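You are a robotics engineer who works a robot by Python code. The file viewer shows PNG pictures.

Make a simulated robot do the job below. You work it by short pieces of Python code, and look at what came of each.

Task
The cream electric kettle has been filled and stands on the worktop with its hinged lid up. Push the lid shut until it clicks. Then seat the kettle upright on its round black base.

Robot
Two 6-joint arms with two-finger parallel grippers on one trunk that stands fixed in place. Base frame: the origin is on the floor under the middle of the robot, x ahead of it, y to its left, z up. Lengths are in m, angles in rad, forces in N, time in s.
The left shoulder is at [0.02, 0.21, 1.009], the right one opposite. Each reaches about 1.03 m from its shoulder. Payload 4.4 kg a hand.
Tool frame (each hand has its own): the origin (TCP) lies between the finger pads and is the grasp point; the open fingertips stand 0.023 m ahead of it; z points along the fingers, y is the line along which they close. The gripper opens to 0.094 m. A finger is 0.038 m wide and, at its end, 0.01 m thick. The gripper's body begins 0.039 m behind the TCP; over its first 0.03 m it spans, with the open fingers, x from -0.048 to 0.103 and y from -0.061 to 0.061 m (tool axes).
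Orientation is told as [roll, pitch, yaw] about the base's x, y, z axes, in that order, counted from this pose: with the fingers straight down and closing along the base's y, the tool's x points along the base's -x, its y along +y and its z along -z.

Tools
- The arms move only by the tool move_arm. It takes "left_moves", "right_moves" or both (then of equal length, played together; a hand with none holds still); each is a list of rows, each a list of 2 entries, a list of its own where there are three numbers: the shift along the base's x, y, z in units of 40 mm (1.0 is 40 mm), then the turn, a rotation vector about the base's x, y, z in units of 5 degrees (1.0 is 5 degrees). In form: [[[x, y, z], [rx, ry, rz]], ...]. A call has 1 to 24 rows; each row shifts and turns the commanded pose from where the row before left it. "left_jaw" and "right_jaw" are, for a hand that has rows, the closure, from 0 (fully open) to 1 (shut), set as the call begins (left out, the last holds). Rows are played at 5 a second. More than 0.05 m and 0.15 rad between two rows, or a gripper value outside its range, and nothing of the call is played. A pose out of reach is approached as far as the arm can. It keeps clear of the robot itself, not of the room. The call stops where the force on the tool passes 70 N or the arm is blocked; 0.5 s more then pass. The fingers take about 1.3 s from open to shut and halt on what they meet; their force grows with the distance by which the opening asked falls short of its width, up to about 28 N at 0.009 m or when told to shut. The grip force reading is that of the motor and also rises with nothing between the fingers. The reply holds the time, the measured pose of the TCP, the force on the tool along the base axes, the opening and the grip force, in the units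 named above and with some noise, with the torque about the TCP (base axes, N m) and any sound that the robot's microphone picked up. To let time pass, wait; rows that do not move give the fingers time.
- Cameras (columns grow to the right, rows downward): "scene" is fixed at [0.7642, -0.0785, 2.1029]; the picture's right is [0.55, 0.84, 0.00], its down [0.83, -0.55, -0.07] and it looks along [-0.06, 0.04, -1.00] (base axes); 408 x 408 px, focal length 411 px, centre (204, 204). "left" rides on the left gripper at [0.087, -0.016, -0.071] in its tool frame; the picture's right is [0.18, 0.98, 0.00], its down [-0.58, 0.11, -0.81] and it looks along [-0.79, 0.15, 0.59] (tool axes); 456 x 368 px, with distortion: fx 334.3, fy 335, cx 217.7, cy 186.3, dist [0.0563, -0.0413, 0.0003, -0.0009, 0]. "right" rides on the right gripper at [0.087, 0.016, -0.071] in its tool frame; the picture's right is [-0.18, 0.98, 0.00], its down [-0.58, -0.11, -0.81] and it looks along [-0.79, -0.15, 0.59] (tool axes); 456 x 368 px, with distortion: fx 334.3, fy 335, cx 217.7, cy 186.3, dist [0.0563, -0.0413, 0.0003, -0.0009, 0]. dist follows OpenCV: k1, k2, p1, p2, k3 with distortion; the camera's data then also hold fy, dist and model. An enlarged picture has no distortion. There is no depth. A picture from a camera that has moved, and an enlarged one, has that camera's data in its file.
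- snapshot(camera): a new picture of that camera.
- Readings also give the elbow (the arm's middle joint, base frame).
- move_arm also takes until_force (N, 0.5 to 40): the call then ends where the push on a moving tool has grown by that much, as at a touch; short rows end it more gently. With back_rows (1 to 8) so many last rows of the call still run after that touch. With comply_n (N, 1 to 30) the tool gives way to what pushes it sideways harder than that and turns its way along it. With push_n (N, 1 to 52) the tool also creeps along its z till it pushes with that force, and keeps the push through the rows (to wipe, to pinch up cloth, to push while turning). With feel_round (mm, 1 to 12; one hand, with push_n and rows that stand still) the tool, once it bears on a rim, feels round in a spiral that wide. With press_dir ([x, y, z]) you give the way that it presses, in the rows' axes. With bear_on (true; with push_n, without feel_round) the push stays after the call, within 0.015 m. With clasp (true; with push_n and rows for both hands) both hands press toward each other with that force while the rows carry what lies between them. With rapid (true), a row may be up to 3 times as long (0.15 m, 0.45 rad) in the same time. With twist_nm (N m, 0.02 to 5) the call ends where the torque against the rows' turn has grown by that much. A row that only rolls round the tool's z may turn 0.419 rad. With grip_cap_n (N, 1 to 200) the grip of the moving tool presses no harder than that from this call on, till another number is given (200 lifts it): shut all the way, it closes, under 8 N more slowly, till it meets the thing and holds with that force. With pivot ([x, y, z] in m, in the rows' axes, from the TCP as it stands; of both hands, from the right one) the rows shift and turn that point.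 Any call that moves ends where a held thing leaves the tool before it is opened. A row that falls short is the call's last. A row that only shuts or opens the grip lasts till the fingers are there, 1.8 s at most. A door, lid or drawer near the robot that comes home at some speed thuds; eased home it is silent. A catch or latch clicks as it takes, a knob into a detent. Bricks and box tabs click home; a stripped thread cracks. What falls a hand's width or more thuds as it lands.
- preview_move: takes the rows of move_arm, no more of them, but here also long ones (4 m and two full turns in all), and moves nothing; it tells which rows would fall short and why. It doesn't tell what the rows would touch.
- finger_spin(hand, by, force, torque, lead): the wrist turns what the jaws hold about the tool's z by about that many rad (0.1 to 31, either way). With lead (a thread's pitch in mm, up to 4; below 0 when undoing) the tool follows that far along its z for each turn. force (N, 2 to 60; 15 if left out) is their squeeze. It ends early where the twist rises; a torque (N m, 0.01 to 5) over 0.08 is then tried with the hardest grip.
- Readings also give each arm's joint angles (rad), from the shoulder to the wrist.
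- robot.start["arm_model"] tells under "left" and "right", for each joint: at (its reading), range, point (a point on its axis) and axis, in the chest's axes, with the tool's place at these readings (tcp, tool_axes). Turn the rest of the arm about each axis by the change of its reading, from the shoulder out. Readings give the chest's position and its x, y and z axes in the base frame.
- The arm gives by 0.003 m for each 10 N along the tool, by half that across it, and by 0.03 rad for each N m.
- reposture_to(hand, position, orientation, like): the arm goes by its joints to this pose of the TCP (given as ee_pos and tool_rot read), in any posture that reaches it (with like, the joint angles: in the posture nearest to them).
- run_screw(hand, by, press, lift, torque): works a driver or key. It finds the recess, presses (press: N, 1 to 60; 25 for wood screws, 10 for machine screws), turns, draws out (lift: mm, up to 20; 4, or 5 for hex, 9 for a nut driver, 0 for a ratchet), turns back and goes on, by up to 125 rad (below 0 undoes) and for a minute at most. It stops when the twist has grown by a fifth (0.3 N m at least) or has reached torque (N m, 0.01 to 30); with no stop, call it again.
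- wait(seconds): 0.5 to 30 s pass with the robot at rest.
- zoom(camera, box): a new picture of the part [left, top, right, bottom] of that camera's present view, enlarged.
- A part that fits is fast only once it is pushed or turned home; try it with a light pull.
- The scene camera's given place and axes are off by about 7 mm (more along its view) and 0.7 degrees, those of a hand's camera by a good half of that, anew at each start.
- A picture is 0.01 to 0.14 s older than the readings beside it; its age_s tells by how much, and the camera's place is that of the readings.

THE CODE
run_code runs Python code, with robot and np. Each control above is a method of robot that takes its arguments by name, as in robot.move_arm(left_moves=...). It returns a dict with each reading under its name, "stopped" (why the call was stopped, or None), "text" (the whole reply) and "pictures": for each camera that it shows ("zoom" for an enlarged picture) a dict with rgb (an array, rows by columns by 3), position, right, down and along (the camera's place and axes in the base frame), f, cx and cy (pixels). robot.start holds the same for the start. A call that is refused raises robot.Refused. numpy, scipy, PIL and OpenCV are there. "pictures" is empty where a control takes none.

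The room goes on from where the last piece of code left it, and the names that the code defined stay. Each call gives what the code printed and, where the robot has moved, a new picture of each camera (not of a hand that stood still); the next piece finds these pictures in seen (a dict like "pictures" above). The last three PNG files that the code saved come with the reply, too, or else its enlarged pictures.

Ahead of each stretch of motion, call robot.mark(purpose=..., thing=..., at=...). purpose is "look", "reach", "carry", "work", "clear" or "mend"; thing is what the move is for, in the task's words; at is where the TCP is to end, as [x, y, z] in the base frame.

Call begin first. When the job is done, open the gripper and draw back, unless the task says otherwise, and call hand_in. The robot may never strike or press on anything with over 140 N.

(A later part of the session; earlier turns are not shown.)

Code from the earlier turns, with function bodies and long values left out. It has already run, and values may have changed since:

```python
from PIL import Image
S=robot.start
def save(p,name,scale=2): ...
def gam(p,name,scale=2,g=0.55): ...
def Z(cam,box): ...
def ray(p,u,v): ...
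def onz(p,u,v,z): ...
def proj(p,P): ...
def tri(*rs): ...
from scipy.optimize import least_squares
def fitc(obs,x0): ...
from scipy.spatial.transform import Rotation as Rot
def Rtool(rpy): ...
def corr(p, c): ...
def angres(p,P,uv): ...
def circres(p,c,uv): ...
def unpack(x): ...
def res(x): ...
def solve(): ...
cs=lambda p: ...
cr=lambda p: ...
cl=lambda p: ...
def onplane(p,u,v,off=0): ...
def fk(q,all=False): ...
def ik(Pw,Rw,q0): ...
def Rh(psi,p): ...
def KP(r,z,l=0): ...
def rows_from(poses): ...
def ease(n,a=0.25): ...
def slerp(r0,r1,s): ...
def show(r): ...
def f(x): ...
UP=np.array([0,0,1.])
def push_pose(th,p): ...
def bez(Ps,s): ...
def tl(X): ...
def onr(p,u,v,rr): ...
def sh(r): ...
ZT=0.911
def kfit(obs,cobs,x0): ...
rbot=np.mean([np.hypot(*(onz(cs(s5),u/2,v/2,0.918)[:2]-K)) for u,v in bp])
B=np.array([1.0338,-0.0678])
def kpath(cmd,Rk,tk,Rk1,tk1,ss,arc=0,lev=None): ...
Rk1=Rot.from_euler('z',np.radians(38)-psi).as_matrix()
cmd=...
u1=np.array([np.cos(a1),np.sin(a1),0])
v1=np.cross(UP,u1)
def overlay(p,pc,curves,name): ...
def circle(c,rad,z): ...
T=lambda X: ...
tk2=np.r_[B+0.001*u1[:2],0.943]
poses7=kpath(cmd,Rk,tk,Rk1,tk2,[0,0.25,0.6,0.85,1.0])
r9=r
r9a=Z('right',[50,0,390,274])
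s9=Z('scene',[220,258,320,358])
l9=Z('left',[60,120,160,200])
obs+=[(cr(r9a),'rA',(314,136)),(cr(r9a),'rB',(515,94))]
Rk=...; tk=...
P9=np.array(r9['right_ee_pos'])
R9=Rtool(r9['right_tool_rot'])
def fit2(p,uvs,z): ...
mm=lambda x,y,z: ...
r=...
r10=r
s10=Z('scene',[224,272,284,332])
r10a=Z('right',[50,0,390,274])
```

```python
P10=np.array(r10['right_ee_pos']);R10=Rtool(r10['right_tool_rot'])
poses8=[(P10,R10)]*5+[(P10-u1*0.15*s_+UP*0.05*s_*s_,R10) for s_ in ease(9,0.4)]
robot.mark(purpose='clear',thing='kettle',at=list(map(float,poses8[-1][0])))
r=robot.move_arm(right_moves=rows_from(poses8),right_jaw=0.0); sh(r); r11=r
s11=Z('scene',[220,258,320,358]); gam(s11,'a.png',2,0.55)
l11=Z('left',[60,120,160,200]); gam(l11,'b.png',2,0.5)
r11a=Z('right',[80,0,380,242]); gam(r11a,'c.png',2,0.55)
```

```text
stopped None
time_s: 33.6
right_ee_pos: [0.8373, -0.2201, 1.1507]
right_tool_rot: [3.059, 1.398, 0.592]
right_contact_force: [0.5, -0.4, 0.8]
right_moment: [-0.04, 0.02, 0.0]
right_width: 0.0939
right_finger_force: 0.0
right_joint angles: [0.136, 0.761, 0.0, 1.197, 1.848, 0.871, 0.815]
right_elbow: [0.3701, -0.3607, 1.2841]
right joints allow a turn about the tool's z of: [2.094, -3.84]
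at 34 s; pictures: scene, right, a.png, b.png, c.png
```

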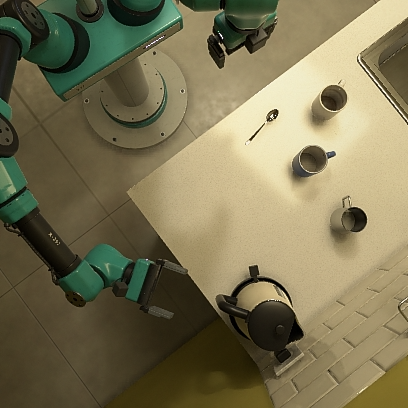

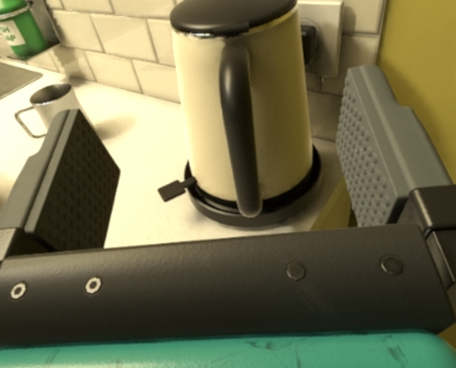

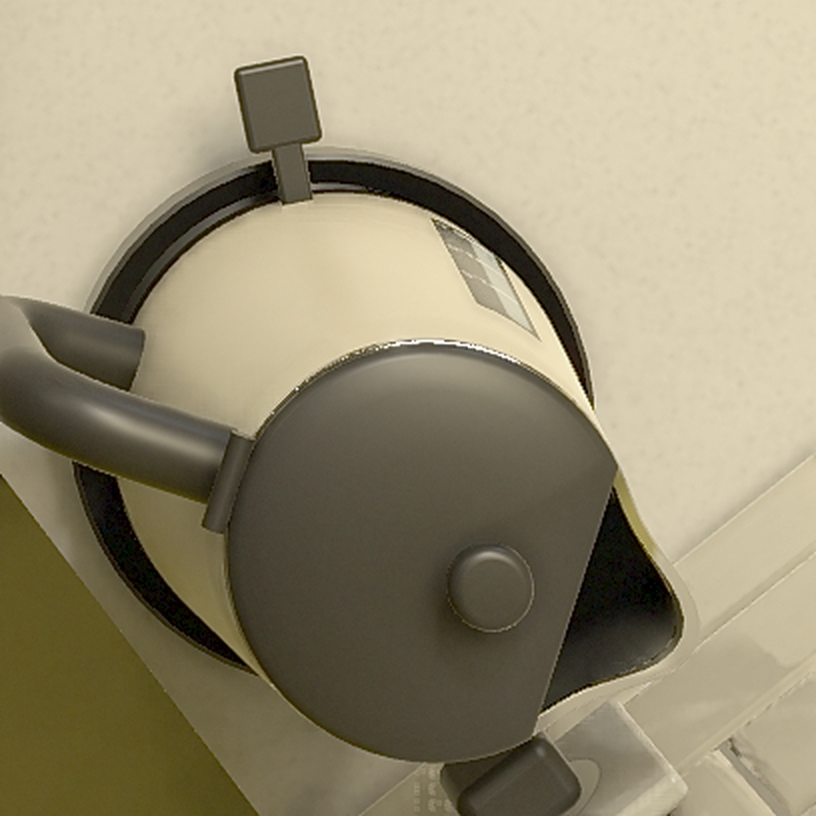

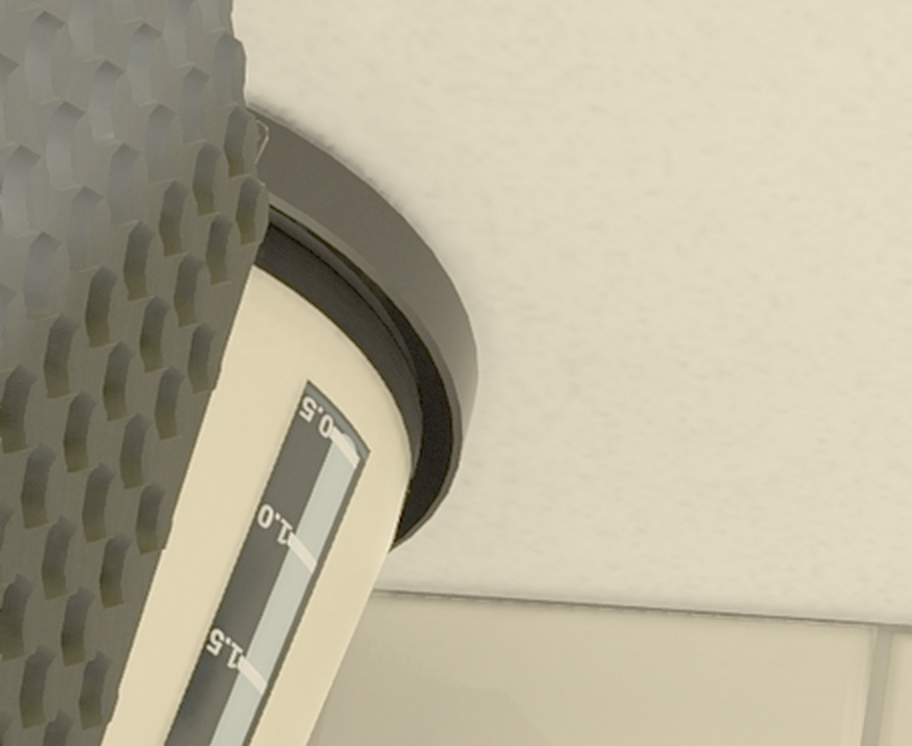

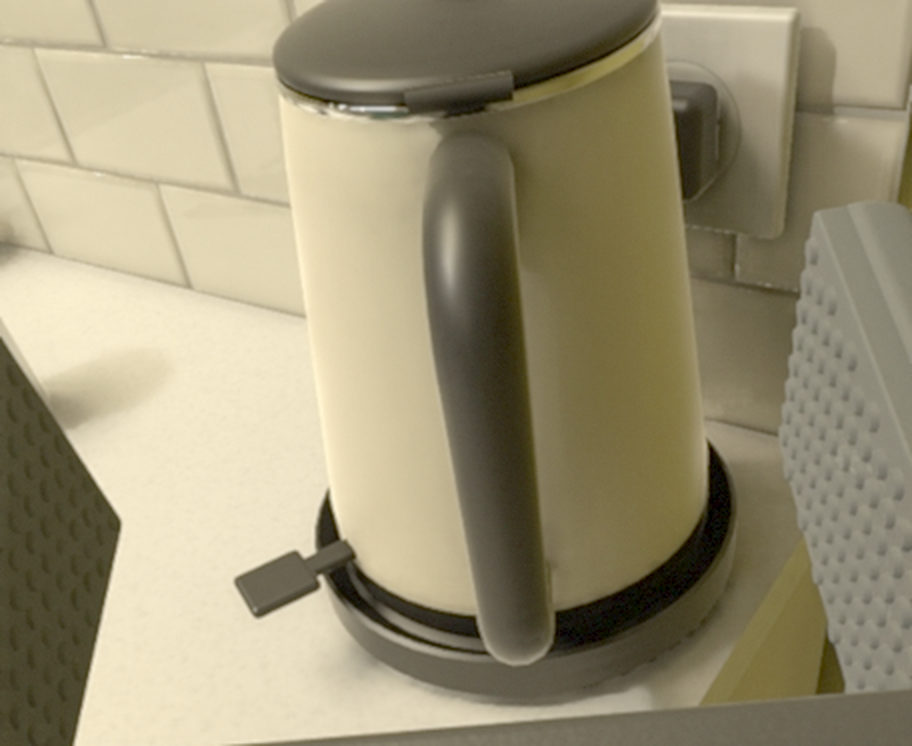

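```python
obs=[(cs(s11),k,uv) for k,uv in {'s1':(305,55),'s2':(234,66),'s3':(250,154),'s4':(323,140),'knob':(491,587),'lidA':(616,463),'lidB':(534,729),'spout':(692,627),'hA':(241,435),'hB':(212,529)}.items()]
obs+=[(cr(r11a),'rA',(405,90)),(cr(r11a),'rB',(513,71))]
Rk,tk=kfit(obs,[(cs(s11),rbot,0.918,[(340,190),(240,208),(420,207),(160,272),(135,315),(120,490),(200,620)]),(cl(l11),rbot,ZT,[(270,221),(350,278),(400,340),(421,410)])],np.r_[Rot.from_matrix(Rk1).as_rotvec(),tk2])
print(tk,'lean deg',np.degrees(np.arccos(Rk[2,2])),Rk[:,2],'offset',tk[:2]-B)
a=np.hstack([S['pictures']['scene']['rgb'],seen['scene']['rgb']]); Image.fromarray(a).resize((1632,816),Image.LANCZOS).save('a.png')
gam(Z('right',[170,120,340,240]),'b.png',2,0.4)
```

```text
[ 0.1  2.4 -1.2  3.4  0.1  0.6 -1.5  0.1 -0.4 -1.1  0.3 -0.3 -0.4  0.1
  1.7  3.5  0.3 -0.2 -0.7 -0.9 -1.4  0.1 -0.5  0.3  1.  -0.1  1.3  0.3
  1.1  0.6 -3.8  0.2 -0.5 -0.3  0.6]
[ 1.0345 -0.0664  0.9352] lean deg 0.09782624390385852 [ 0.0016 -0.0006  1.    ] offset [0.0007 0.0014]
at 34 s; pictures: a.png, b.png
```

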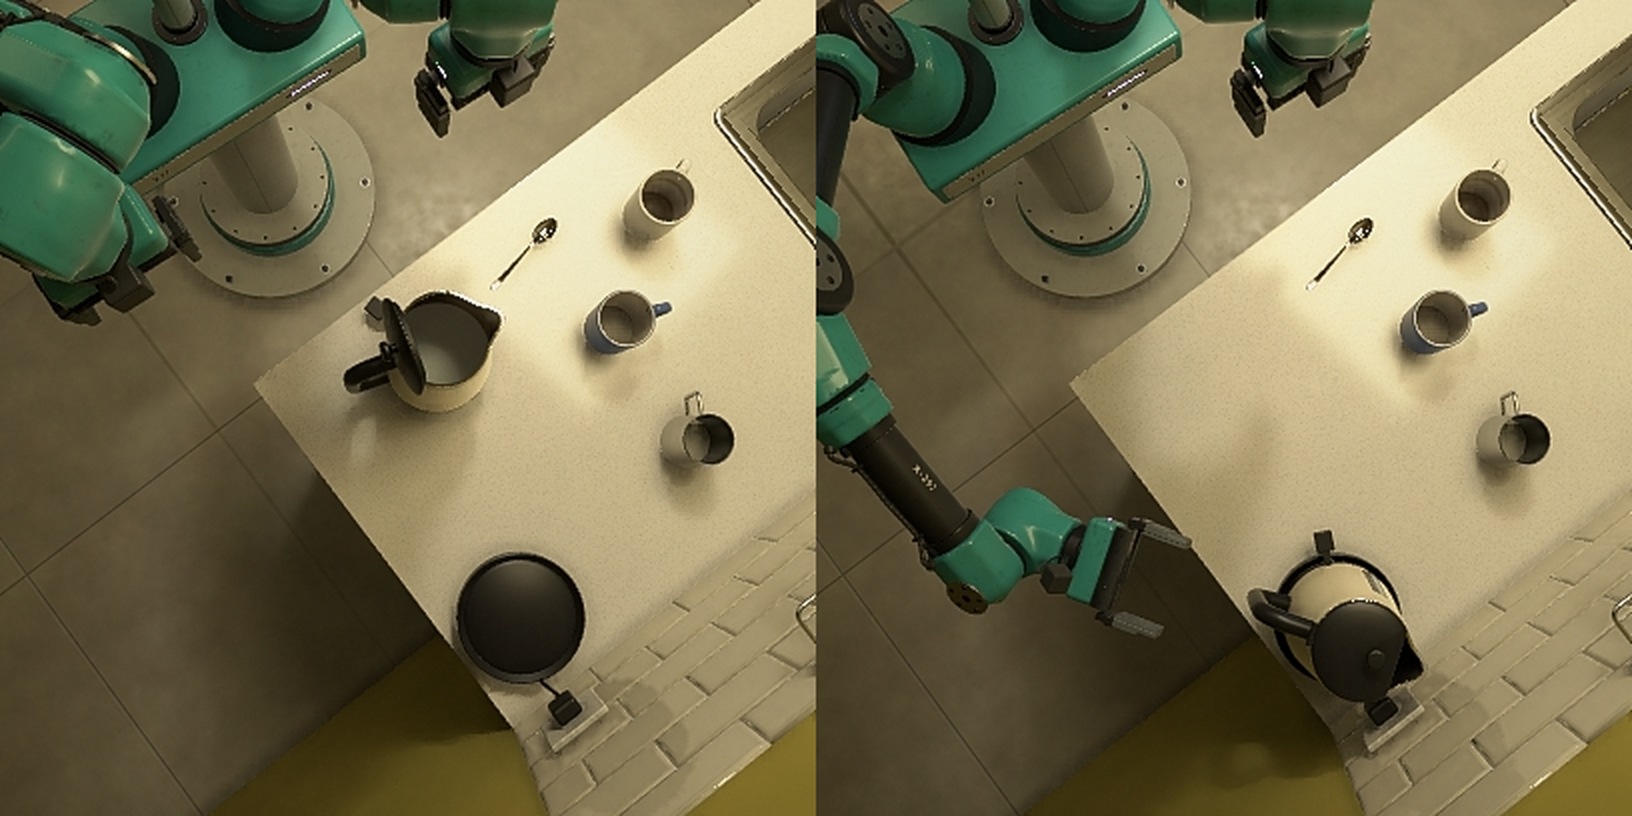

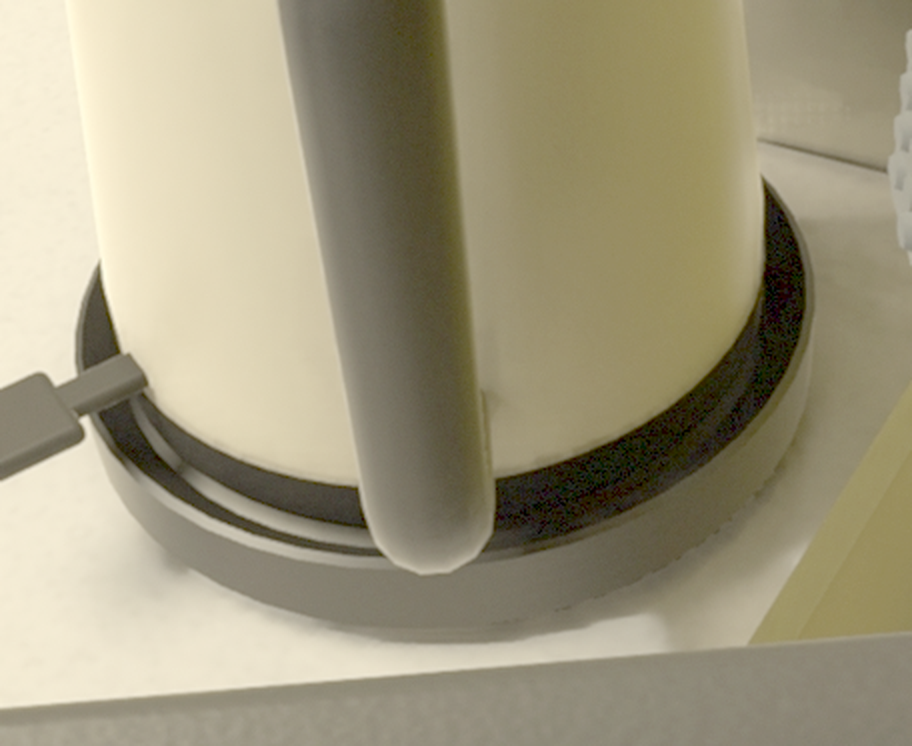

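Request:
hand_in()

```text
Handed in.
```

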